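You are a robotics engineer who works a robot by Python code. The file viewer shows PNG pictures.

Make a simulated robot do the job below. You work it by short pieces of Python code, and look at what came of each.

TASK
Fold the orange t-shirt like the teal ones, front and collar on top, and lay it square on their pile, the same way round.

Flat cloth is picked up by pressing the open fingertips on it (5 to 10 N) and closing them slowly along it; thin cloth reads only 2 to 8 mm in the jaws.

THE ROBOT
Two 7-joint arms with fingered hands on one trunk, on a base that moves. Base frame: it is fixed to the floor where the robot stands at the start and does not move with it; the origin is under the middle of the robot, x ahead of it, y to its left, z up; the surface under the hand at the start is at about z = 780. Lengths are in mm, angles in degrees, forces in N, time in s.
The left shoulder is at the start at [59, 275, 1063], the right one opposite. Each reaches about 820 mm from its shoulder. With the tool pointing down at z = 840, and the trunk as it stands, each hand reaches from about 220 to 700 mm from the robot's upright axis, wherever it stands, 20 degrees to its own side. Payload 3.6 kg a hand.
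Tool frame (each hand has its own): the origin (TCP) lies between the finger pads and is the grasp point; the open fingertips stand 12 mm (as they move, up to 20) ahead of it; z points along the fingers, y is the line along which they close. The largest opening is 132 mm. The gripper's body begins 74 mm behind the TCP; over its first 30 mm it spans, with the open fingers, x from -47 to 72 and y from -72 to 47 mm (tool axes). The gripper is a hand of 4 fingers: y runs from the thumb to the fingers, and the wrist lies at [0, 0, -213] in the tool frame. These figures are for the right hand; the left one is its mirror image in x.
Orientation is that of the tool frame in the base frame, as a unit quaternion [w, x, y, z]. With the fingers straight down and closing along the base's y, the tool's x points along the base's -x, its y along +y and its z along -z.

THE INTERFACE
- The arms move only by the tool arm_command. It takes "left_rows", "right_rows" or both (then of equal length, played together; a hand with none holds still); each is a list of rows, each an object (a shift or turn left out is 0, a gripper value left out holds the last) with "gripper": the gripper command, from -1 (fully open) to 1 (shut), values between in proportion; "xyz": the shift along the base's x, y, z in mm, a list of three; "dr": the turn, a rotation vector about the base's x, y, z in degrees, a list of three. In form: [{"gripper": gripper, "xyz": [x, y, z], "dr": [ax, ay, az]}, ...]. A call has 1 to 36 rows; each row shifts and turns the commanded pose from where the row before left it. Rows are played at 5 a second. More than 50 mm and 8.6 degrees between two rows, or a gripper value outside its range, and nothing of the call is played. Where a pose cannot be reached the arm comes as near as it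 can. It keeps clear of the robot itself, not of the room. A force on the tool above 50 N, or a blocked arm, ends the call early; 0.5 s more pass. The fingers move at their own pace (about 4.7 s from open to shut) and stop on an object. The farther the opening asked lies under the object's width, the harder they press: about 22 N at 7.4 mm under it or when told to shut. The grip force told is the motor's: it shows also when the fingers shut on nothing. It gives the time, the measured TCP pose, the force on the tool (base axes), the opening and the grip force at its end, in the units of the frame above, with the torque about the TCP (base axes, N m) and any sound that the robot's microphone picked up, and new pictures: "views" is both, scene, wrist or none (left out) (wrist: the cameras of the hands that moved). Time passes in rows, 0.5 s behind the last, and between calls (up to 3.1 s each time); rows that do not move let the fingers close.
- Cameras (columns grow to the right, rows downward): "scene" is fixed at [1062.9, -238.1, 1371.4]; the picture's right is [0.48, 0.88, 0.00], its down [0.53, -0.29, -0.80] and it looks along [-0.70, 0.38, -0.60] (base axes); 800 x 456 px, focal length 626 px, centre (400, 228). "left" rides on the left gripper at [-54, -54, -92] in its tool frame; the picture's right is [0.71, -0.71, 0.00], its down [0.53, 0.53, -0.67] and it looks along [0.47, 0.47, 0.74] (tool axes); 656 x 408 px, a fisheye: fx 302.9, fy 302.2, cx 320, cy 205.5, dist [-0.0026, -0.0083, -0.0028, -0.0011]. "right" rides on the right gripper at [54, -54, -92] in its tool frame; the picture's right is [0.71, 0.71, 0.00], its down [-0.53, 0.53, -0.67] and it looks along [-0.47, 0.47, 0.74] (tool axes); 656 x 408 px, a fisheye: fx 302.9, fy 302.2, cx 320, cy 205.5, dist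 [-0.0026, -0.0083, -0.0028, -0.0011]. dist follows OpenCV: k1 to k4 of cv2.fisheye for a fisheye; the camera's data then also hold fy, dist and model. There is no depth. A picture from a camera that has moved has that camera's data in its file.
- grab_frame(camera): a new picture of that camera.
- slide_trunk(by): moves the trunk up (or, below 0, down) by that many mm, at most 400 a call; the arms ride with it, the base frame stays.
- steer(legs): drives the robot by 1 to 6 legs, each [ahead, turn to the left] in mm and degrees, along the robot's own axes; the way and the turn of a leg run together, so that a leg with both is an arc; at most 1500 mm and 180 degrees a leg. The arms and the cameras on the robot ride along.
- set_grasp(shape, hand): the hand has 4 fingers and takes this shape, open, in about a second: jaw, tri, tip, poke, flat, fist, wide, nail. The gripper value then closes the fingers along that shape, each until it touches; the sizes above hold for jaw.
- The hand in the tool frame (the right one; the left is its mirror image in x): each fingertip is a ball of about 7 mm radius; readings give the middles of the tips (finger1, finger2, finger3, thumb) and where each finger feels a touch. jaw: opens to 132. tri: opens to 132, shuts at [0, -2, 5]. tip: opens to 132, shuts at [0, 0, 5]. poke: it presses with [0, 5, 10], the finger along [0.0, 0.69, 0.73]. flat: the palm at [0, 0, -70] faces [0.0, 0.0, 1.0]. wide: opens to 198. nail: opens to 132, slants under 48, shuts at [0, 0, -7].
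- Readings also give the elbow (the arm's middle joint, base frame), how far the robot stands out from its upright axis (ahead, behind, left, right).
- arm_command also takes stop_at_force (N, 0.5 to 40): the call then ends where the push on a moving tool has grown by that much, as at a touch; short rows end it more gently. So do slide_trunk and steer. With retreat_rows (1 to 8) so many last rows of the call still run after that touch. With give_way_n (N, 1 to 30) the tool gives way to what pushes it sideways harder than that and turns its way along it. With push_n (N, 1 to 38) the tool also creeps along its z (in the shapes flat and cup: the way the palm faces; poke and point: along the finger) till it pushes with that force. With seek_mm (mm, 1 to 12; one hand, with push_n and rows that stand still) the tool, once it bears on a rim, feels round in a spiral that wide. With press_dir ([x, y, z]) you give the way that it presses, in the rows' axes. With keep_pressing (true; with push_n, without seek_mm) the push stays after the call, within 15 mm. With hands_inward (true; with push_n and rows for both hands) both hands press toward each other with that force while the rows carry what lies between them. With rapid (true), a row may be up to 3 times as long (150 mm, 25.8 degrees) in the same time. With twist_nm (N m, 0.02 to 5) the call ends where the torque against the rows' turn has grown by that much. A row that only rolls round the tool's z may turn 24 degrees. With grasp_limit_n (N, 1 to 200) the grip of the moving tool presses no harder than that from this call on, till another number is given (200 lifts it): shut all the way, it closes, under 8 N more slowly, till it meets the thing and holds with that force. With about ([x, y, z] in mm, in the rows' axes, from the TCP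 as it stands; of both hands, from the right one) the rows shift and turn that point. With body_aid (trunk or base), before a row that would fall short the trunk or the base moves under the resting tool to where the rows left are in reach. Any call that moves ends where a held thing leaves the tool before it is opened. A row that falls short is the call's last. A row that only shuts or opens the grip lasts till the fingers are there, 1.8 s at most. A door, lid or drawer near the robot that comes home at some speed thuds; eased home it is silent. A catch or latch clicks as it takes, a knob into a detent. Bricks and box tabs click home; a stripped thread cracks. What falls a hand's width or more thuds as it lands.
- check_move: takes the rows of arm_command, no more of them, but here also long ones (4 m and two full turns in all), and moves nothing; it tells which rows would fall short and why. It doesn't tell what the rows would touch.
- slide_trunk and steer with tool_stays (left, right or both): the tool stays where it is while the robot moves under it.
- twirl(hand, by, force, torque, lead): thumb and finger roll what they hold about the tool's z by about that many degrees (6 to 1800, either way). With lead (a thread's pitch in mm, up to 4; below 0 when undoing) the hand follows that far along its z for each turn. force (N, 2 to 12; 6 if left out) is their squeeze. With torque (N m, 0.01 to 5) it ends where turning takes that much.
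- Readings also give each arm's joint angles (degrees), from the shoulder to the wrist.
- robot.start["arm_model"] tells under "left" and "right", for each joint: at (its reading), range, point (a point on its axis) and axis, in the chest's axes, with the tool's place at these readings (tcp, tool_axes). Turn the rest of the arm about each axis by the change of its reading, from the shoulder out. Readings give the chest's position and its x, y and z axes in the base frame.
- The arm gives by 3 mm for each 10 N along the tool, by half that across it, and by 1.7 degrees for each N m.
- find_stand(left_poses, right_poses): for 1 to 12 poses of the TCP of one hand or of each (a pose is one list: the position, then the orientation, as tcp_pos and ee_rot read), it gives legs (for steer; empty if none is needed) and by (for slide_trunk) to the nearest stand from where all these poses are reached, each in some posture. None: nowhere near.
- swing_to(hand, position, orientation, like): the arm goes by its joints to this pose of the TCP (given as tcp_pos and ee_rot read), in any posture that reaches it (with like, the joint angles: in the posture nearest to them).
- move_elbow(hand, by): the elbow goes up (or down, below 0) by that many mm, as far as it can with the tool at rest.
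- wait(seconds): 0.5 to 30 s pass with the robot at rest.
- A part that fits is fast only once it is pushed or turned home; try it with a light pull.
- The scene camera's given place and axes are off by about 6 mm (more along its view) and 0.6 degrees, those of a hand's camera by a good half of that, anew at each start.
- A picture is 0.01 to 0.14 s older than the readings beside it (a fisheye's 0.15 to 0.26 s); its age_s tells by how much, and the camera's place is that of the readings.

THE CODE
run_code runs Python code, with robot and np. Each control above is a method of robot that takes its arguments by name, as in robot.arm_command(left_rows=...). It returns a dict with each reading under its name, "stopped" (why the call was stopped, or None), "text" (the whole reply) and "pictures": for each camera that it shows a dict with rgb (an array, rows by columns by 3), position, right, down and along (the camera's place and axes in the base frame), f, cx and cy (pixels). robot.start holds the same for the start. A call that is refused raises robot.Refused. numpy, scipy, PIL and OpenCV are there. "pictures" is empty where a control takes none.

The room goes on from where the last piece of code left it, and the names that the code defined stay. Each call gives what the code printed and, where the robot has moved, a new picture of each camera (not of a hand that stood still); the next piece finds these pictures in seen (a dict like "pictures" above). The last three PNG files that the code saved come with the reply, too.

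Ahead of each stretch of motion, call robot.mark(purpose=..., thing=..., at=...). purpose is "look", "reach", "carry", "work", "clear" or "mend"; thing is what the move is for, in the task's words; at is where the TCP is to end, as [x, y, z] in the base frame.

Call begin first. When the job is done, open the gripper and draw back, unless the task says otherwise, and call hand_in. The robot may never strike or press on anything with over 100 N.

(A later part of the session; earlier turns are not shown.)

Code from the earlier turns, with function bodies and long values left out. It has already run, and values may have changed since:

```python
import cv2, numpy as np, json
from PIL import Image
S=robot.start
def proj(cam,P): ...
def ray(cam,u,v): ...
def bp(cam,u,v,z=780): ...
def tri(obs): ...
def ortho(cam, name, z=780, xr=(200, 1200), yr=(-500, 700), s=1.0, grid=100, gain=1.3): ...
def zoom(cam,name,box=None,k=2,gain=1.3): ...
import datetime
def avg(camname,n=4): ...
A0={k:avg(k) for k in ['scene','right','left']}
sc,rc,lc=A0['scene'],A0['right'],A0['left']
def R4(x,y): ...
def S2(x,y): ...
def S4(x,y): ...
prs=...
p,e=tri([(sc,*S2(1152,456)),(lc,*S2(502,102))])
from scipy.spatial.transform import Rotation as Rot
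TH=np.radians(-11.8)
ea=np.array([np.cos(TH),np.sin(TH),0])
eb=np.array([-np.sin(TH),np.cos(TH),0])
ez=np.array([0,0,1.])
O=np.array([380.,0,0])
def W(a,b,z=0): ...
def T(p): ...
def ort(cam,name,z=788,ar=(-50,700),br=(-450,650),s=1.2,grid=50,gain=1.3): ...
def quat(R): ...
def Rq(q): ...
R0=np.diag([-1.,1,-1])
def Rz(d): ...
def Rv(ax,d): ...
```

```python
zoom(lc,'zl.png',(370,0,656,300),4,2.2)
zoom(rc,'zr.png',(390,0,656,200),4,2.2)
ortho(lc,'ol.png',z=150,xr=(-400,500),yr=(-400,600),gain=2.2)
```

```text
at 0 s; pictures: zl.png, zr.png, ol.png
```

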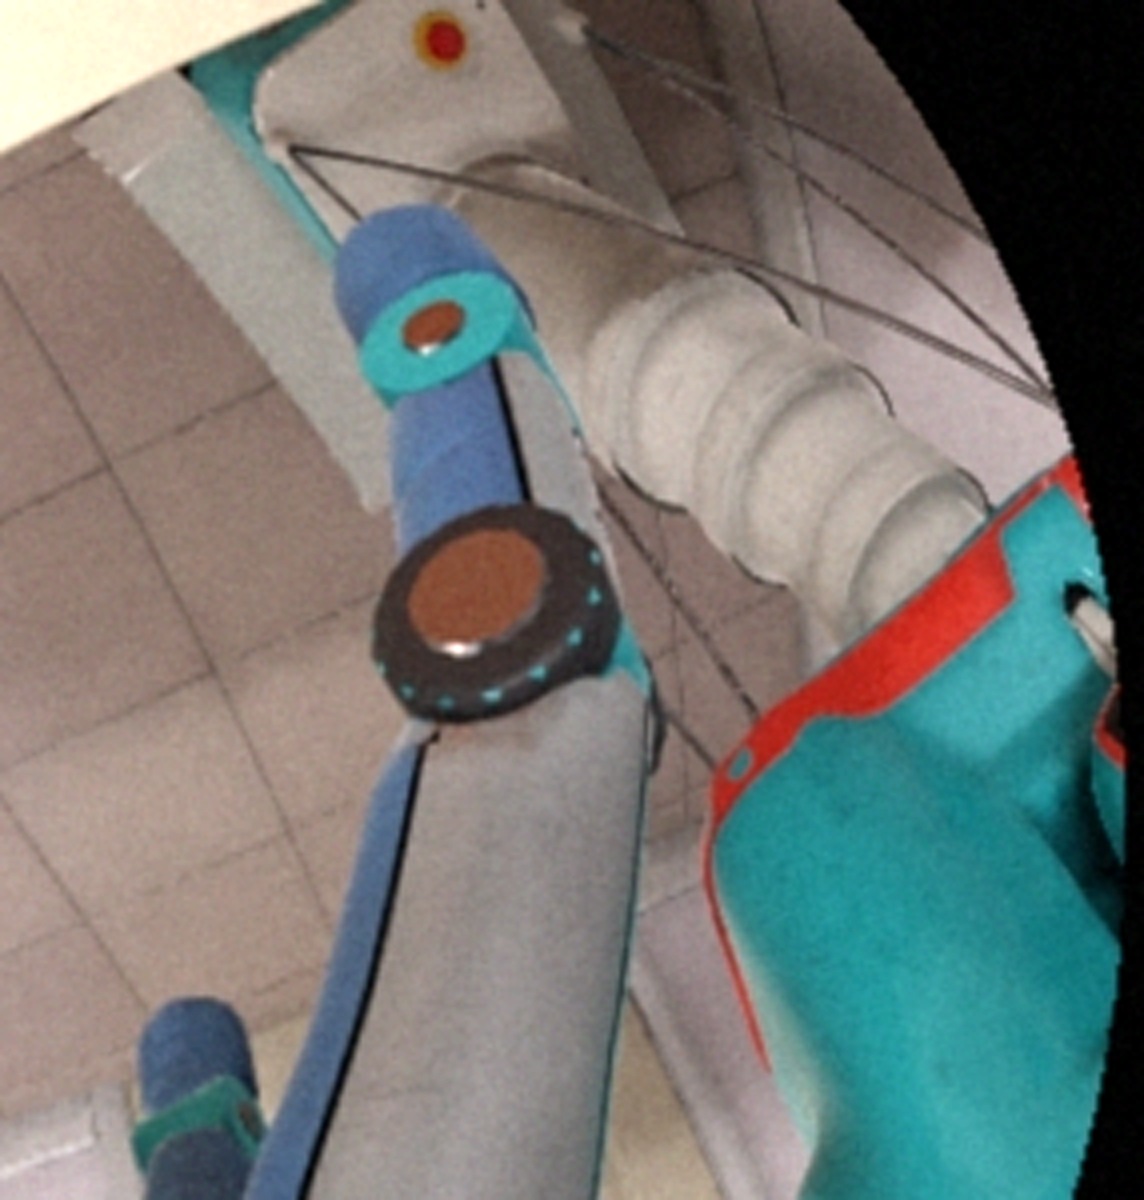

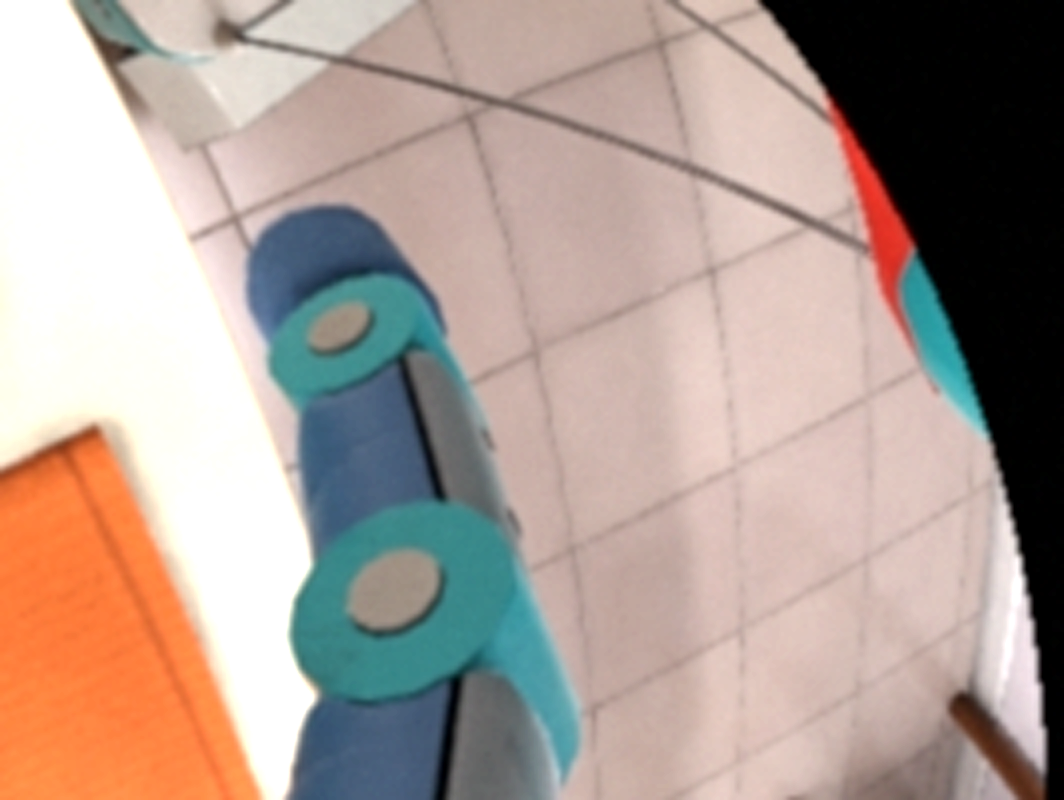

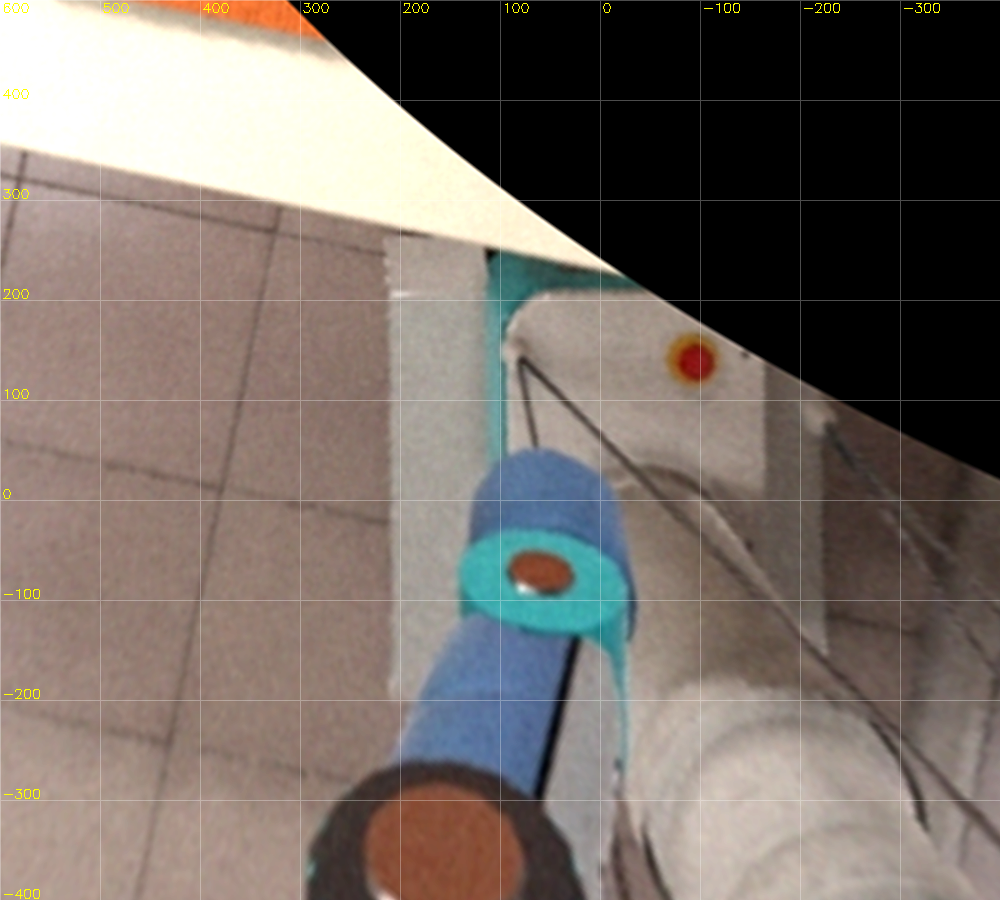

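```python
from scipy.optimize import least_squares
AM=S['arm_model']
def rotm(ax,d):
    t=np.radians(d); x,y,z=ax; K=np.array([[0,-z,y],[z,0,-x],[-y,x,0]]); return np.eye(3)+np.sin(t)*K+(1-np.cos(t))*K@K
def fk(h,q):
    m=AM[h]; R=np.eye(3); t=np.zeros(3); pts=[]
    for i in range(7):
        ax=np.array(m['axis'][i]); ax=ax/np.linalg.norm(ax); p=np.array(m['point'][i]); pts.append(R@p+t)
        Ri=rotm(ax,q[i]-m['at'][i]); t=R@(p-Ri@p)+t; R=R@Ri
    return R@np.array(m['tcp'])+t, R@np.array(m['tool_axes']).T, pts
CH_P=np.array(S['chest position'])-np.array([-1,-0.1,0]); CH_R=np.array(S['chest axes']).T
def chest(x,y,hd,dz=0): return np.array([x,y,dz])+Rz(hd)@CH_P, Rz(hd)@CH_R
for h in ['left','right']:
    p,R,pts=fk(h,S[h+'_joint angles']); cp,cR=chest(-1,-0.1,0); print(cp+cR@p,S[h+'_tcp_pos'],(cR@R).round(2).tolist(),(cp+cR@pts[3]).round())
def ik(h,stand,p,R,q0=None,w=0.02,marg=3):
    cp,cR=chest(*stand); pl=cR.T@(np.array(p)-cp); Rl=cR.T@R
    rg=np.array(AM[h]['range']); q0=np.array(AM[h]['at'] if q0 is None else q0,float); q0=np.clip(q0,rg[:,0]+marg+.1,rg[:,1]-marg-.1)
    def f(q):
        a,B,_=fk(h,q); return np.r_[a-pl,Rot.from_matrix(B@Rl.T).as_rotvec()*300,w*(q-q0)]
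    s=least_squares(f,q0,bounds=(rg[:,0]+marg,rg[:,1]-marg),max_nfev=60)
    pts=fk(h,s.x)[2]
    return s.x,np.linalg.norm(s.fun[:6]),cp+cR@pts[3]
def standof(r):
    x,y,hd=S['robot x, y, heading']
    for d,t in r['legs']:
        x+=d*np.cos(np.radians(hd+t/2)); y+=d*np.sin(np.radians(hd+t/2)); hd+=t
    return T([x,y,0])[:2].round(),round(hd+11.8),r['by']
for a in [400,500,600,700,900]:
    r=robot.find_stand(right_poses=[list(W(a,110,795))+quat(Rz(-11.8)@R0)])
    print(a,r['text'].replace('\n',' '),standof(r) if r.get('legs') is not None else None)
for a in [400,500,600,700]:
    r=robot.find_stand(right_poses=[list(W(a,-50,795))+quat(Rz(-11.8)@R0)],left_poses=[list(W(a,350,795))+quat(Rz(-11.8)@R0)])
    print(a,r['text'].replace('\n',' '),standof(r) if r.get('legs') is not None else None)
```

```text
[ 460.43357827  317.46116765 1020.08255696] [461.5, 317.4, 1018.0] [[-1.0, -0.01, -0.0], [-0.01, 1.0, -0.0], [0.0, -0.0, -1.0]] [ 239.  499. 1186.]
[ 476.45750408 -138.22381626 1081.96984547] [477.1, -138.0, 1079.5] [[-1.0, 0.01, 0.01], [0.01, 1.0, 0.0], [-0.01, 0.0, -1.0]] [ 301. -364. 1241.]
400 legs: [[0.0, 26.6], [335.4, 0.0], [0.0, -26.6]] by: 0.0 (array([-109.,  129.]), 12, 0.0)
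500 legs: [[0.0, 26.6], [335.4, 0.0], [0.0, -11.6]] by: 0.0 (array([-109.,  129.]), 27, 0.0)
600 legs: [[0.0, 14.0], [309.2, 0.0], [0.0, 46.0]] by: 0.0 (array([-94.,  56.]), 72, 0.0)
700 legs: [[0.0, 14.0], [309.2, 0.0], [0.0, 46.0]] by: 0.0 (array([-94.,  56.]), 72, 0.0)
900 legs: None by: None None
400 legs: [[300.0, 0.0]] by: 0.0 (array([-79., -18.]), 12, 0.0)
500 legs: [[0.0, 38.7], [480.2, 0.0], [0.0, -53.7]] by: 0.0 (array([-66., 291.]), -3, 0.0)
600 legs: None by: None None
700 legs: None by: None None
at 0 s; pictures: scene
```

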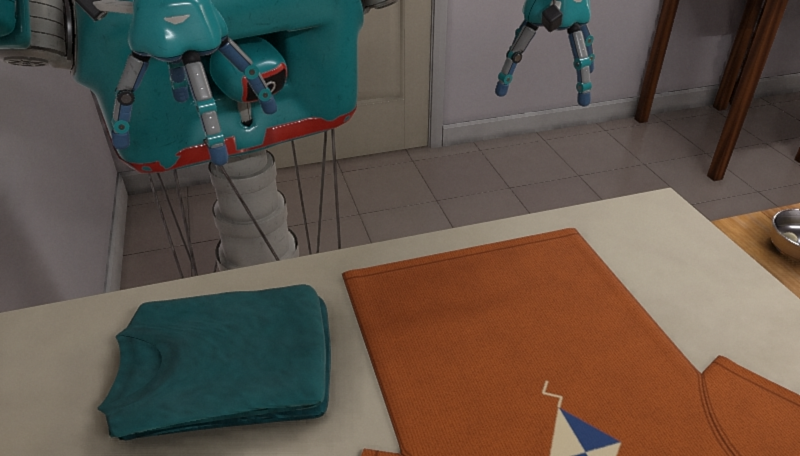

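```python
print('wall',[T(bp(sc,u,v,0)).round() for u,v in [(128,195),(122,250),(120,285),(430,148),(640,122),(715,180)]])
for xx in [60,100,140]:
    for (u,v) in [(145,172),(230,155),(330,130)]:
        d=ray(sc,u,v); print(xx,(sc['position']+d*(xx-sc['position'][0])/d[0]).round())
robot.mark(purpose='reach',thing='orange t-shirt',at=list(W(515,110,795)))
r=robot.set_grasp(shape='tip',hand='right'); 
r=robot.set_grasp(shape='tip',hand='left'); print(r['text'])
```

```text
wall [array([-1524.,  -512.,     0.]), array([-1172.,  -520.,     0.]), array([-984., -518.,    0.]), array([-1522.,   731.,     0.]), array([-1463.,  1746.,     0.]), array([-943., 1744.,    0.])]
60 [  60. -180.  803.]
60 [ 60. -34. 795.]
60 [ 60. 161. 794.]
100 [ 100. -183.  826.]
100 [100. -42. 818.]
100 [100. 146. 817.]
140 [ 140. -185.  848.]
140 [140. -50. 841.]
140 [140. 130. 840.]
t: 1.8
left_tcp_pos: [461.3, 317.5, 1018.1]
left_ee_rot: [-0.002, -0.004, 1.0, -0.003]
left_force: [0.2, 0.2, -0.1]
left_moment: [-0.02, 0.03, 0.0]
left_gripper_width: 131.8
left_grip_force: 0.2
left_shape: tip
left_fingertips: [[-93.8, -0.4, -7.6], [-0.2, 73.1, 5.1], [94.1, 0.1, -8.4], [-0.1, -72.8, 5.0]]
left_joint angles: [109.9, 77.0, -82.9, 97.8, -66.1, 97.0, -45.0]
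left_elbow: [239.0, 499.1, 1185.8]
right_tcp_pos: [477.1, -138.0, 1079.5]
right_ee_rot: [0.004, 0.003, 1.0, 0.001]
right_force: [0.0, 0.2, 0.4]
right_moment: [-0.03, -0.01, 0.0]
right_gripper_width: 131.8
right_grip_force: 0.0
right_shape: tip
right_fingertips: [[96.0, -0.6, -9.7], [0.2, 71.7, 4.7], [-96.7, 0.3, -8.6], [0.3, -72.5, 4.9]]
right_joint angles: [124.3, 49.8, -87.3, 81.0, 122.6, -97.1, -32.4]
right_elbow: [301.1, -363.9, 1241.2]
trunk travel left (down, up): [-316.0, 359.0]
robot x, y, heading: [-1.0, -0.1, -0.2]
stands out: [580.0, 250.0, 570.0, 440.0]
chest position: [18.7, 0.1, 1039.0]
chest axes: [[0.9964, 0.0, -0.0847], [0.0, 1.0, 0.0], [0.0847, 0.0, 0.9964]]
at 2 s; pictures: scene
```

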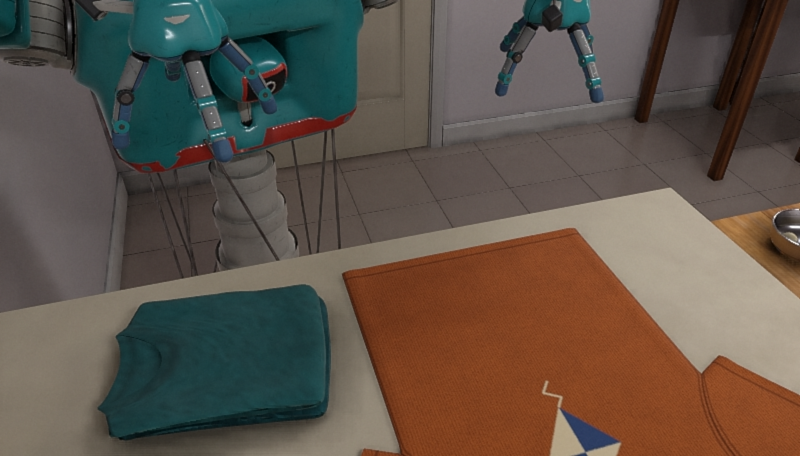

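```python
cur=r
def pose(h,r=None):
    r=r or cur; return np.array(r[h+'_tcp_pos'],float),Rq(r[h+'_ee_rot'])
def RT(yaw=0,ax=None,tilt=0):
    R=Rz(-11.8+yaw)@R0
    return R if ax is None else Rv(ax,tilt)@R
def rows_from(p0,R0_,seq):
    out=[]
    for it in seq:
        p,R=it[0],it[1]
        row={'xyz':[float(x) for x in (np.array(p)-p0)],'dr':[float(x) for x in Rot.from_matrix(R@R0_.T).as_rotvec(degrees=True)]}
        if len(it)>2 and it[2] is not None: row['gripper']=float(it[2])
        out.append(row); p0,R0_=np.array(p),R
    return out
def ST(a,b,hd,dz=0):
    p=W(a,b); return (p[0],p[1],hd-11.8,dz)
def to_cur(stand,p,R):
    x,y,hd=cur['robot x, y, heading']; dz0=cur['chest position'][2]-1039
    M=Rz(hd-stand[2]); return M@(np.array(p)-[stand[0],stand[1],stand[3]])+[x,y,dz0], M@R
def test(seqs,show=True):
    # seqs: list of (stand,(pl,Rl),(pr,Rr))
    L=rows_from(*pose('left'),[to_cur(s,*l) for s,l,_ in seqs]); Rr=rows_from(*pose('right'),[to_cur(s,*r_) for s,_,r_ in seqs])
    c=robot.check_move(left_rows=L,right_rows=Rr)
    if show: print(c['text'])
    return c
def iks(seqs):
    q={h:cur[h+'_joint angles'] for h in ['left','right']}
    for s,l,r_ in seqs:
        o=''
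        for h,x in (('left',l),('right',r_)):
            q[h],e,el=ik(h,s,x[0],x[1],q[h]); o+=f"{h[0]} {np.round(q[h]).astype(int)} e{e:.0f} elb{T(el).round().astype(int)} | "
        print(o)
for sA in [ST(-200,170,30,80),ST(-200,220,40,80),ST(-190,150,40,80),ST(-190,220,30,80)]:
    sB=(sA[0],sA[1],-11.8,sA[3])
    seq=[(sA,(W(82,110,900),RT()),(W(515,110,900),RT())),(sA,(W(82,110,795),RT()),(W(515,110,795),RT())),
     (sA,(W(90,150,1000),RT()),(W(520,150,1000),RT())),(sA,(W(110,230,1180),RT()),(W(540,230,1180),RT())),
     (sB,(W(380,500,1180),RT(-90)),(W(380,70,1180),RT(-90))),(sB,(W(100,500,800),RT(-90)),(W(100,70,800),RT(-90)))]
    print(sA); iks(seq); test(seq)
```

```text
(np.float64(218.99085106076737), np.float64(207.30666645784453), 18.2, 80)
l [117 -11 -83  81 -77  73  -7] e0 elb[  19  382 1190] | r [  93   60 -100   61  111  -74  -45] e0 elb[ 299  -71 1180] | 
l [108 -18 -95  75 -83  64  -8] e0 elb[  19  365 1129] | r [  83   54 -101   55  110  -65  -47] e0 elb[ 303  -52 1121] | 
l [122   1 -75  86 -69  81 -11] e0 elb[  10  426 1247] | r [102  55 -98  51 113 -87 -46] e0 elb[ 293  -30 1217] | 
l [130  16 -64  76 -58 101 -25] e0 elb[ -29  474 1321] | r [ 114   34  -80   11   96 -107  -58] e49 elb[ 248   89 1265] | 
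l [ 114   51  -80   43  -76  112 -162] e0 elb[ 120  555 1279] | r [ 122   16  -83   14  108 -112   26] e0 elb[ 131  -20 1276] | 
l [  69   85  -92  137 -110   63 -109] e0 elb[  -7  731 1151] | r [ 74  38 -84 127  69 -84 104] e0 elb[ 144 -213 1054] | 
left hand would fall short: row 1, 2, 3, 4 (row 1: the arm would meet the robot's body; short by 81.0 mm and 4.0 degrees; another posture of the arm reaches the last pose; with body_aid the robot looks for a place from which the rows are in reach)
right hand would fall short: row 4, 5 (row 4: the arm is stretched; short by 106.0 mm and 0.0 degrees; another posture of the arm reaches the last pose; with body_aid the robot looks for a place from which the rows are in reach)
left fingertips at the last pose, as now bent (base frame): [[299.0, 235.0, 730.0], [372.0, 328.0, 717.0], [299.0, 423.0, 729.0], [226.0, 329.0, 716.0]]
right fingertips at the last pose, as now bent (base frame): [[298.0, -5.0, 730.0], [370.0, -101.0, 716.0], [298.0, -197.0, 731.0], [225.0, -101.0, 716.0]]
(np.float64(229.21565365285687), np.float64(256.25003589592876), 28.2, 80)
l [143 -20 -90  72 -49  57 -23] e25 elb[ -54  362 1252] | r [  93   86 -107   80  110  -69  -44] e0 elb[ 307  -68 1207] | 
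l [107 -20 -90  79 -88  63 -11] e63 elb[ -19  441 1125] | r [  81   79 -108   75  111  -56  -45] e0 elb[ 323  -44 1161] | 
l [127 -17 -67  68 -73  87 -19] e0 elb[ -32  412 1221] | r [ 103   83 -103   75  112  -83  -42] e0 elb[ 307  -45 1235] | 
l [137  -3 -56  56 -64 105 -33] e0 elb[ -60  447 1304] | r [ 116   50 -102   14  112 -112  -63] e0 elb[ 292  137 1275] | 
l [ 114   47  -77   45  -76  112 -155] e0 elb[ 128  584 1279] | r [ 125   30 -101   35  126 -104   29] e0 elb[ 129  -43 1304] | 
l [  66   76  -86  138 -112   71  -99] e0 elb[  30  761 1117] | r [ 84  48 -97 132  71 -70 104] e0 elb[ 140 -197 1118] | 
left hand would fall short: row 1, 2, 3, 4, 5 (row 1: the arm would meet the robot's body; short by 197.0 mm and 12.0 degrees; another posture of the arm reaches the last pose; with body_aid the robot looks for a place from which the rows are in reach)
left fingertips at the last pose, as now bent (base frame): [[299.0, 185.0, 730.0], [372.0, 278.0, 717.0], [299.0, 373.0, 729.0], [226.0, 279.0, 716.0]]
right fingertips at the last pose, as now bent (base frame): [[298.0, -55.0, 730.0], [370.0, -151.0, 716.0], [297.0, -247.0, 731.0], [225.0, -151.0, 716.0]]
(np.float64(224.68960391154837), np.float64(185.68435816419293), 28.2, 80)
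l [119 -15 -82  80 -76  73 -14] e0 elb[ -12  373 1190] | r [  94   78 -105   79  110  -70  -36] e0 elb[ 332  -95 1203] | 
l [101 -20 -90  77 -92  71 -13] e8 elb[ -11  379 1100] | r [  82   71 -106   74  109  -58  -37] e0 elb[ 343  -72 1153] | 
l [117  -6 -67  84 -77  89 -16] e0 elb[ -16  420 1211] | r [ 103   74 -101   71  112  -83  -36] e0 elb[ 329  -66 1235] | 
l [128   7 -55  71 -67 107 -30] e0 elb[ -51  450 1295] | r [ 114   43  -88   11  101 -111  -57] e14 elb[ 288  105 1271] | 
l [ 113   56  -79   47  -76  112 -162] e0 elb[ 120  556 1278] | r [ 123   18  -83   22  111 -110   32] e0 elb[ 141  -50 1282] | 
l [  69   90  -95  138 -111   61 -112] e0 elb[ -16  718 1163] | r [ 77  34 -86 126  70 -83 108] e0 elb[ 163 -209 1060] | 
left hand would fall short: row 1, 2, 3, 4 (row 1: the arm would meet the robot's body; short by 108.0 mm and 7.0 degrees; another posture of the arm reaches the last pose; with body_aid the robot looks for a place from which the rows are in reach)
right hand would fall short: row 4, 5 (row 4: the arm is stretched; short by 25.0 mm and 0.0 degrees; another posture of the arm reaches the last pose; with body_aid the robot looks for a place from which the rows are in reach)
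left fingertips at the last pose, as now bent (base frame): [[289.0, 255.0, 730.0], [362.0, 348.0, 717.0], [290.0, 443.0, 729.0], [216.0, 349.0, 716.0]]
right fingertips at the last pose, as now bent (base frame): [[288.0, 15.0, 730.0], [360.0, -81.0, 716.0], [288.0, -177.0, 731.0], [215.0, -81.0, 716.0]]
(np.float64(239.0043275404737), np.float64(254.20507537751087), 18.2, 80)
l [122 -19 -82  72 -73  73  -8] e0 elb[  16  382 1188] | r [  93   69 -102   70  110  -72  -45] e0 elb[ 299  -66 1191] | 
l [103 -20 -90  76 -90  68  -4] e28 elb[  26  412 1107] | r [  82   62 -103   64  109  -62  -47] e0 elb[ 309  -48 1136] | 
l [120  -9 -68  78 -76  88  -8] e0 elb[  24  432 1217] | r [102  65 -99  63 113 -85 -45] e0 elb[ 297  -34 1227] | 
l [130   6 -55  70 -65 106 -19] e0 elb[  -4  480 1301] | r [ 115   38  -83   11   98 -110  -62] e27 elb[ 265  119 1269] | 
l [ 114   50  -76   50  -76  112 -152] e0 elb[ 133  598 1278] | r [ 120   34  -83   42  112 -108   36] e0 elb[ 145  -66 1292] | 
l [  65   76  -85  140 -113   72  -98] e0 elb[  36  763 1115] | r [ 73  48 -87 134  68 -80 103] e0 elb[ 136 -211 1073] | 
left hand would fall short: row 1, 2, 3, 4 (row 1: the arm would meet the robot's body; short by 137.0 mm and 7.0 degrees; another posture of the arm reaches the last pose; with body_aid the robot looks for a place from which the rows are in reach)
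right hand would fall short: row 4, 5 (row 4: the arm is stretched; short by 54.0 mm and 0.0 degrees; another posture of the arm reaches the last pose; with body_aid the robot looks for a place from which the rows are in reach)
left fingertips at the last pose, as now bent (base frame): [[289.0, 185.0, 730.0], [362.0, 278.0, 717.0], [289.0, 373.0, 729.0], [216.0, 279.0, 716.0]]
right fingertips at the last pose, as now bent (base frame): [[288.0, -55.0, 730.0], [360.0, -151.0, 716.0], [287.0, -247.0, 731.0], [215.0, -151.0, 716.0]]
at 2 s; pictures: scene
```

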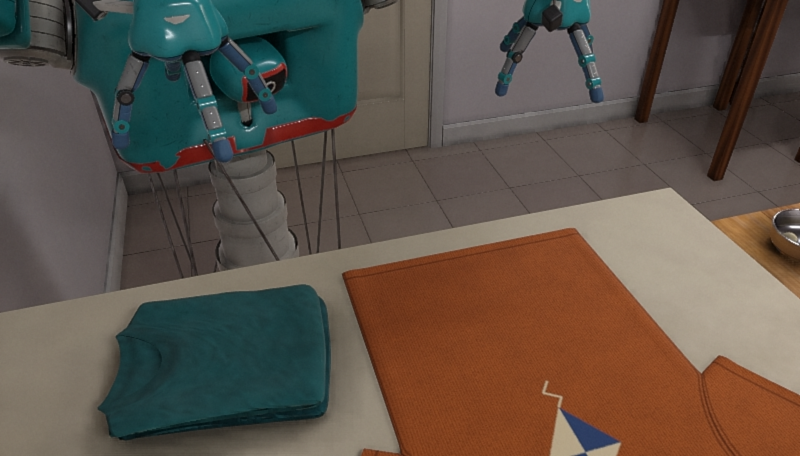

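```python
import re,time
c=test([(ST(-200,170,30,80),(W(82,300,900),RT()),(W(515,300,900),RT()))],False); print({k:v for k,v in c.items() if k!='text'})
def short(c):
    o={}
    for h in ['left','right']:
        m=re.search(h+r' hand would fall short: row ([\d, ]+) \(row \d+: ([^;]+); short by ([\d.]+)',c['text'])
        o[h]=(m.group(1).replace(' ',''),m.group(2)[8:22],m.group(3)) if m else None
    return o
t0=time.time()
for hd in [15,30,45,60]:
    for br in [100,150,200,250]:
        s=ST(-190,br,hd,80)
        seq=[(s,(W(82,300,900),RT()),(W(515,300,900),RT())),(s,(W(82,300,795),RT()),(W(515,300,795),RT())),
         (s,(W(82,200,900),RT(0,ea,-15)),(W(515,200,900),RT(0,ea,-15))),(s,(W(82,110,990),RT(0,ea,-30)),(W(515,110,990),RT(0,ea,-30))),(s,(W(82,320,795),RT(0,ea,-20)),(W(515,320,795),RT(0,ea,-20)))]
        print(hd,br,short(test(seq,False)))
print(time.time()-t0, RT(0,ea,-30)[:,2])
```

```text
{'stopped': None, 'right hand would fall short': 'row 1 (row 1: the arm is stretched; short by 34.0 mm and 3.0 degrees; the last pose is in reach with the trunk moved by -150.0 mm; with body_aid the robot looks for a place from which the rows are in reach)', 'left fingertips at the last pose, as now bent (base frame)': [[388.0, -77.0, 830.0], [344.0, 33.0, 817.0], [226.0, 18.0, 829.0], [270.0, -93.0, 816.0]], 'right fingertips at the last pose, as now bent (base frame)': [[598.0, -199.0, 830.0], [718.0, -185.0, 816.0], [765.0, -296.0, 831.0], [645.0, -311.0, 816.0]], 'pictures': {}}
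15 100 {'left': None, 'right': ('1,2,3,4,5', 'is stretched', '177.0')}
15 150 {'left': None, 'right': ('1,2,3,4,5', 'is stretched', '141.0')}
15 200 {'left': ('4', 'would meet the', '13.0'), 'right': ('1,2,3,4,5', 'is stretched', '106.0')}
15 250 {'left': ('4', 'would meet the', '33.0'), 'right': ('1,2,3,4,5', 'is stretched', '71.0')}
30 100 {'left': None, 'right': ('1,2,3,4,5', 'is stretched', '84.0')}
30 150 {'left': None, 'right': ('1,2,3,5', 'is stretched', '39.0')}
30 200 {'left': ('4', 'would meet the', '49.0'), 'right': ('2,5', 'is stretched', '44.0')}
30 250 {'left': ('3,4,5', 'would meet the', '36.0'), 'right': ('5', 'is stretched', '76.0')}
45 100 {'left': None, 'right': ('5', 'is stretched', '108.0')}
45 150 {'left': ('4,5', 'would meet the', '85.0'), 'right': ('5', 'is stretched', '44.0')}
45 200 {'left': ('3,4,5', 'would meet the', '109.0'), 'right': None}
45 250 {'left': ('1,2,3,4,5', 'would meet the', '58.0'), 'right': None}
60 100 {'left': ('3,4,5', 'would meet the', '119.0'), 'right': None}
60 150 {'left': ('1,2,3,4,5', 'would meet the', '45.0'), 'right': None}
60 200 {'left': ('1,2,3,4,5', 'would meet the', '85.0'), 'right': None}
60 250 {'left': ('1,2,3,4,5', 'would meet the', '131.0'), 'right': None}
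8.98488473892212 [-0.10224803 -0.48943369 -0.8660254 ]
at 2 s; pictures: scene
```

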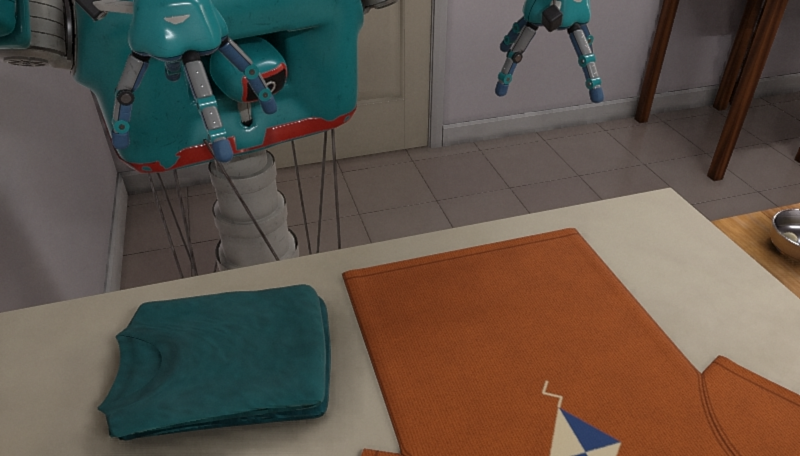

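```python
def RF(roll=0,pitch=0,yaw=0):
    # roll>0: fingers point to +b ; pitch>0: fingers point to +a
    return Rv(eb,-pitch)@Rv(ea,roll)@RT(yaw)
print(RF(30,0)[:,2]@eb,RF(0,20)[:,2]@ea)
for hd in [35,42,50]:
    for br in [-90,-60,-30,0,30]:
        s=ST(-190,br,hd,70)
        seq=[(s,(W(82,110,900),RF()),(W(512,110,900),RF())),(s,(W(82,110,790),RF()),(W(512,110,790),RF())),
         (s,(W(82,200,890),RF(5)),(W(512,200,890),RF(18))),(s,(W(82,310,985),RF(10)),(W(512,310,985),RF(35,5))),(s,(W(82,200,900),RF(10)),(W(512,200,900),RF(25))),(s,(W(82,100,805),RF(0)),(W(512,100,805),RF(10)))]
        print(hd,br,short(test(seq,False)))
```

```text
0.49999999999999994 0.34202014332566866
35 -90 {'left': None, 'right': ('1,2,3,4,5,6', 'is stretched', '42.0')}
35 -60 {'left': None, 'right': ('1,2,3,4,5', 'is stretched', '12.0')}
35 -30 {'left': None, 'right': ('2,3,4,5', 'is stretched', '11.0')}
35 0 {'left': None, 'right': ('4', 'is stretched', '34.0')}
35 30 {'left': None, 'right': None}
42 -90 {'left': None, 'right': ('2,3,4,5', 'is stretched', '12.0')}
42 -60 {'left': None, 'right': ('4', 'is stretched', '55.0')}
42 -30 {'left': None, 'right': None}
42 0 {'left': None, 'right': None}
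42 30 {'left': ('6', 'would meet the', '9.0'), 'right': None}
50 -90 {'left': None, 'right': None}
50 -60 {'left': None, 'right': None}
50 -30 {'left': None, 'right': None}
50 0 {'left': ('1,2,6', 'would meet the', '24.0'), 'right': None}
50 30 {'left': ('1,2,3,6', 'would meet the', '57.0'), 'right': None}
at 2 s; pictures: scene
```

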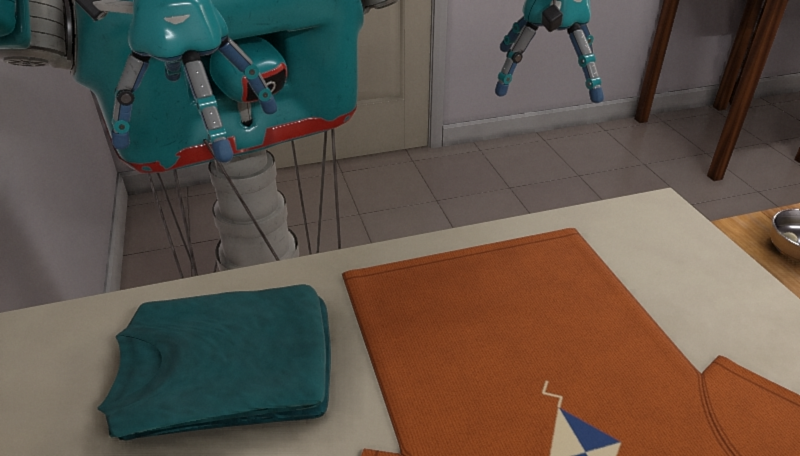

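```python
def seqR(s,m=0):
    return [(s,(W(82,110,900),RF()),(W(512,110,900),RF())),(s,(W(82-m,110-m,790),RF()),(W(512+m,110,790),RF())),
         (s,(W(82,200,890),RF(5)),(W(512+m,200,890),RF(20))),(s,(W(82,305,980),RF(10)),(W(512+m,305,980),RF(35,8))),(s,(W(82,200,900),RF(10)),(W(512+m,200,900),RF(25))),(s,(W(82-m,105-m,805),RF(0)),(W(512+m,105,805),RF(10)))]
def seqL(s,m=0):
    return [(s,(W(82,300,900),RF()),(W(512,300,900),RF())),(s,(W(82,300,790),RF()),(W(512+m,300+m,790),RF())),
         (s,(W(82,210,890),RF(-20)),(W(512,210,890),RF(0))),(s,(W(82-m,115-m,980),RF(-35)),(W(512,115,980),RF(-10))),(s,(W(82,210,900),RF(-25)),(W(512,210,900),RF(-5))),(s,(W(82,295,805),RF(-10)),(W(512+m,295+m,805),RF(0)))]
for ar in [-190,-175]:
  for br in [35,50,65]:
    okR=[hd for hd in range(24,46,3) if not any(short(test(seqR(ST(ar,br,hd,70),5),False)).values())]
    okL=[hd for hd in range(44,68,3) if not any(short(test(seqL(ST(ar,br,hd,70),5),False)).values())]
    print(ar,br,okR,okL)
```

```text
-190 35 [33, 36, 39] [53, 56, 59]
-190 50 [30, 33, 36] [53, 56, 59]
-190 65 [27, 30, 33] [50, 53, 56]
-175 35 [30, 33, 36, 39] [53, 56, 59, 62]
-175 50 [27, 30, 33, 36] [50, 53, 56, 59]
-175 65 [27, 30, 33] [47, 50, 53, 56]
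at 2 s; pictures: scene
```

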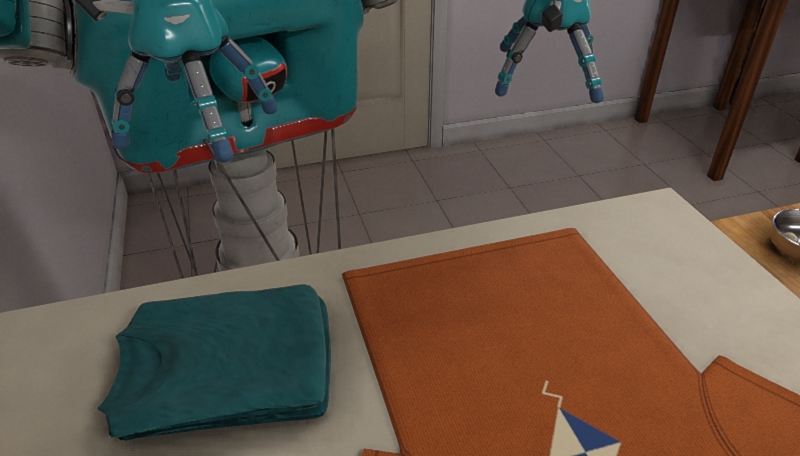

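```python
robot.mark(purpose='reach',thing='orange t-shirt, right shoulder and hem',at=list(W(512,110,795)))
r=robot.slide_trunk(by=70); print(r['stopped'],r['chest position'],r['chest axes'])
r=robot.steer(legs=[[0,22],[231,-0.6]]); cur=r; print(r['text'])
print(T([*r['robot x, y, heading'][:2],0]))
```

```text
None [10.7, -0.1, 1109.2] [[0.999, 0.0, -0.0453], [0.0, 1.0, 0.0], [0.0453, 0.0, 0.999]]
t: 6.7
left_tcp_pos: [525.9, 542.4, 1088.1]
left_ee_rot: [-0.001, -0.192, 0.981, -0.003]
left_force: [-0.5, 0.2, 0.2]
left_moment: [-0.03, -0.08, 0.0]
left_gripper_width: 131.8
left_grip_force: 0.1
left_shape: tip
left_fingertips: [[-96.3, 0.1, -9.3], [-0.2, 73.1, 5.1], [95.6, 0.3, -8.3], [-0.1, -72.8, 5.0]]
left_joint angles: [88.2, 70.4, -54.6, 95.0, -76.0, 109.9, -41.4]
left_elbow: [271.9, 637.0, 1198.1]
right_tcp_pos: [707.6, 124.1, 1149.5]
right_ee_rot: [0.005, -0.185, 0.983, 0.001]
right_force: [0.5, 0.3, 0.5]
right_moment: [-0.05, 0.07, 0.01]
right_gripper_width: 131.8
right_grip_force: 0.1
right_shape: tip
right_fingertips: [[96.0, -0.6, -9.7], [0.2, 71.7, 4.7], [-96.7, 0.3, -8.6], [0.3, -72.5, 4.9]]
right_joint angles: [103.6, 42.5, -55.3, 78.5, 102.7, -115.1, -26.3]
right_elbow: [655.0, -132.1, 1234.1]
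trunk travel left (down, up): [-386.0, 289.0]
robot x, y, heading: [211.8, 80.0, 21.5]
stands out: [580.0, 250.0, 570.0, 430.0]
chest position: [222.6, 81.6, 1109.1]
chest axes: [[0.9294, 0.3663, -0.0448], [-0.3667, 0.9304, -0.0003], [0.0416, 0.0167, 0.999]]
[-181.00517894   43.91315518    0.        ]
at 7 s; pictures: scene, right, left
```

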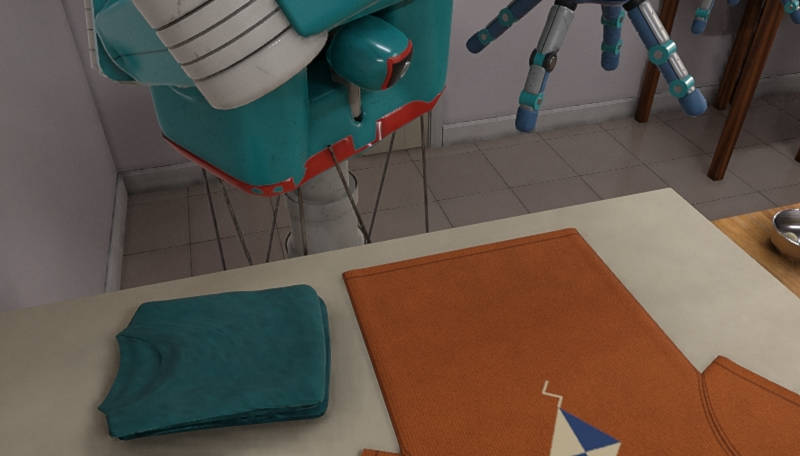

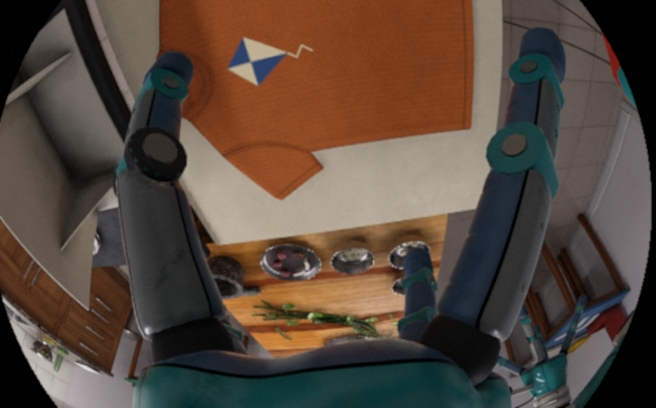

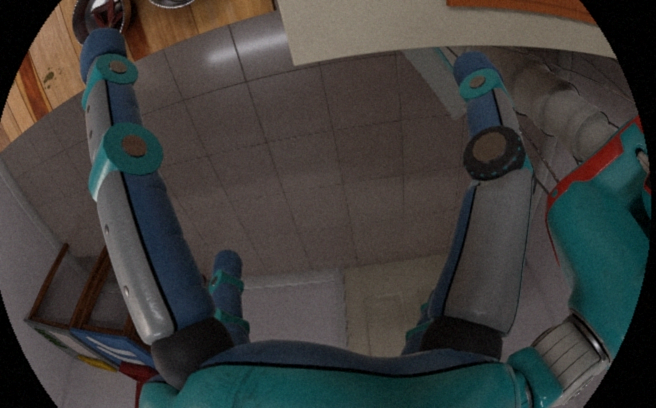

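```python
from scipy.spatial.transform import Slerp
from scipy.interpolate import PchipInterpolator, CubicSpline
def G(w): return float(np.clip(1-2*w/132,-1,1))
def path(keys,n,ease=0.5,ts=None):
    # keys: list of (p,R); returns n poses after the first
    P=np.array([k[0] for k in keys],float); Rs=Rot.from_matrix([k[1] for k in keys])
    if ts is None:
        d=np.linalg.norm(np.diff(P,axis=0),axis=1)+1e-3; ts=np.r_[0,np.cumsum(d)]/d.sum()
    f=PchipInterpolator(ts,P) if len(keys)>2 else (lambda t: P[0]+np.outer(t,P[1]-P[0]))
    u=np.arange(1,n+1)/n; t=(1-ease)*u+ease*(3*u**2-2*u**3); t=np.clip(t,0,1)
    return list(zip(f(t),Slerp(ts,Rs)(t).as_matrix()))
CMD={}
def mk(h,seq,g=None):
    p0,R_=CMD.get(h,pose(h))
    rows=rows_from(p0,R_,seq)
    if g is not None:
        gs=[g]*len(rows) if np.isscalar(g) else g
        for r_,x in zip(rows,gs):
            if x is not None: r_['gripper']=float(x)
    return rows
def show(r):
    print('t',r['t'],'stopped',r['stopped'])
    for h in ['left','right']:
        p,R=pose(h,r); print(h,T(p).round(1),'z-axis',np.round([R[:,2]@ea,R[:,2]@eb],3),'yaw',round(np.degrees(np.arctan2(-R[:,1]@ea,R[:,1]@eb)),1),'F',r[h+'_force'],'w',r[h+'_gripper_width'],'gf',r[h+'_grip_force'],'q',np.round(r[h+'_joint angles']).astype(int),'elb',T(r[h+'_elbow']).round())
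    ex=[k for k in r if k not in S and k!='pictures']
    for k in ex: print('  ',k,r[k])
    print('chest',r['chest position'])
def chk(L=None,R=None):
    kw={}
    if L is not None: kw['left_rows']=L
    if R is not None: kw['right_rows']=R
    c=robot.check_move(**kw); s='\n'.join(l for l in c['text'].split('\n') if 'fingertips' not in l); print(s); return 'short' not in s
def go(L=None,R=None,**kw):
    global cur
    if L is not None: kw['left_rows']=L
    if R is not None: kw['right_rows']=R
    cur=robot.arm_command(**kw); show(cur); return cur
pl=path([pose('left'),(W(85,200,960),RF()),(W(82,110,850),RF())],18)
pr=path([pose('right'),(W(490,125,980),RF()),(W(512,110,870),RF())],18)
chk(mk('left',pl,G(56)),mk('right',pr,G(56)))
sq=seqR(None,0)
chk(mk('left',pl+[x[1] for x in sq[1:]]),mk('right',pr+[x[2] for x in sq[1:]]))
c=seen['right']; ort(c,'b.png',gain=1.6)
```

```text
every row is in reach
every row is in reach
at 7 s; pictures: scene, b.png
```

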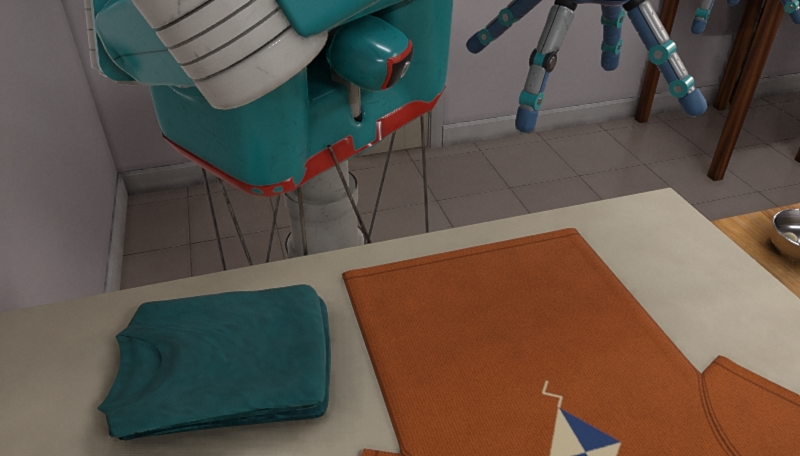

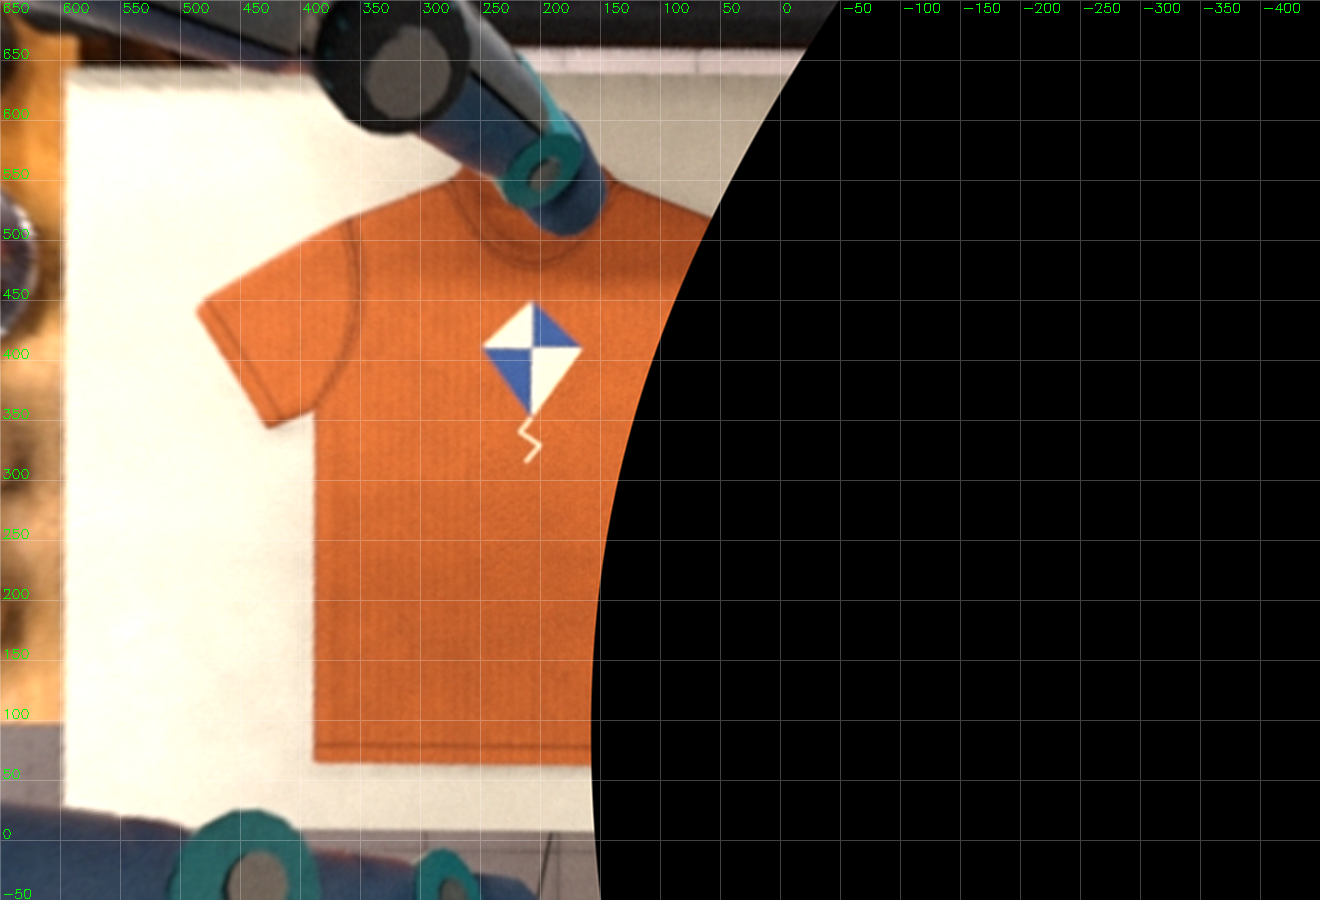

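```python
pl=path([pose('left'),(W(87,200,950),RF()),(W(85,111,840),RF())],18)
pr=path([pose('right'),(W(490,125,970),RF()),(W(514,111,850),RF())],18)
r=go(mk('left',pl,G(56)),mk('right',pr,G(56)),views='both')
print(r['left_fingertips'],r['right_fingertips'])
ort(r['pictures']['right'],'r.png',ar=(380,620),br=(-20,300),s=3,gain=1.6); ort(r['pictures']['left'],'l.png',ar=(-30,210),br=(-20,300),s=3,gain=1.6)
```

```text
t 11.5 stopped None
left [ 83.9 110.5 841.8] z-axis [0.002 0.   ] yaw -0.0 F [-0.1, 0.0, -0.1] w 55.8 gf 0.0 q [ 92   5 -83 102 -96  81  -9] elb [  11.  387. 1104.]
right [513.4 109.9 851.6] z-axis [-0.002 -0.   ] yaw -0.0 F [0.3, 0.2, 0.0] w 55.8 gf 0.1 q [ 81  44 -78  49  94 -82 -36] elb [ 323. -105. 1106.]
   left joints allow a turn about the tool's z of [160.0, -180.0]
   right joints allow a turn about the tool's z of [210.0, -130.0]
chest [222.8, 81.3, 1109.2]
[[-92.8, -0.2, -6.9], [-0.1, 35.1, 3.9], [92.3, 0.7, -6.2], [0.2, -34.8, 4.7]] [[95.3, 0.5, -8.2], [0.1, 35.2, 5.2], [-95.1, 0.6, -8.2], [0.9, -34.4, 5.2]]
at 12 s; pictures: scene, right, left, r.png, l.png
```

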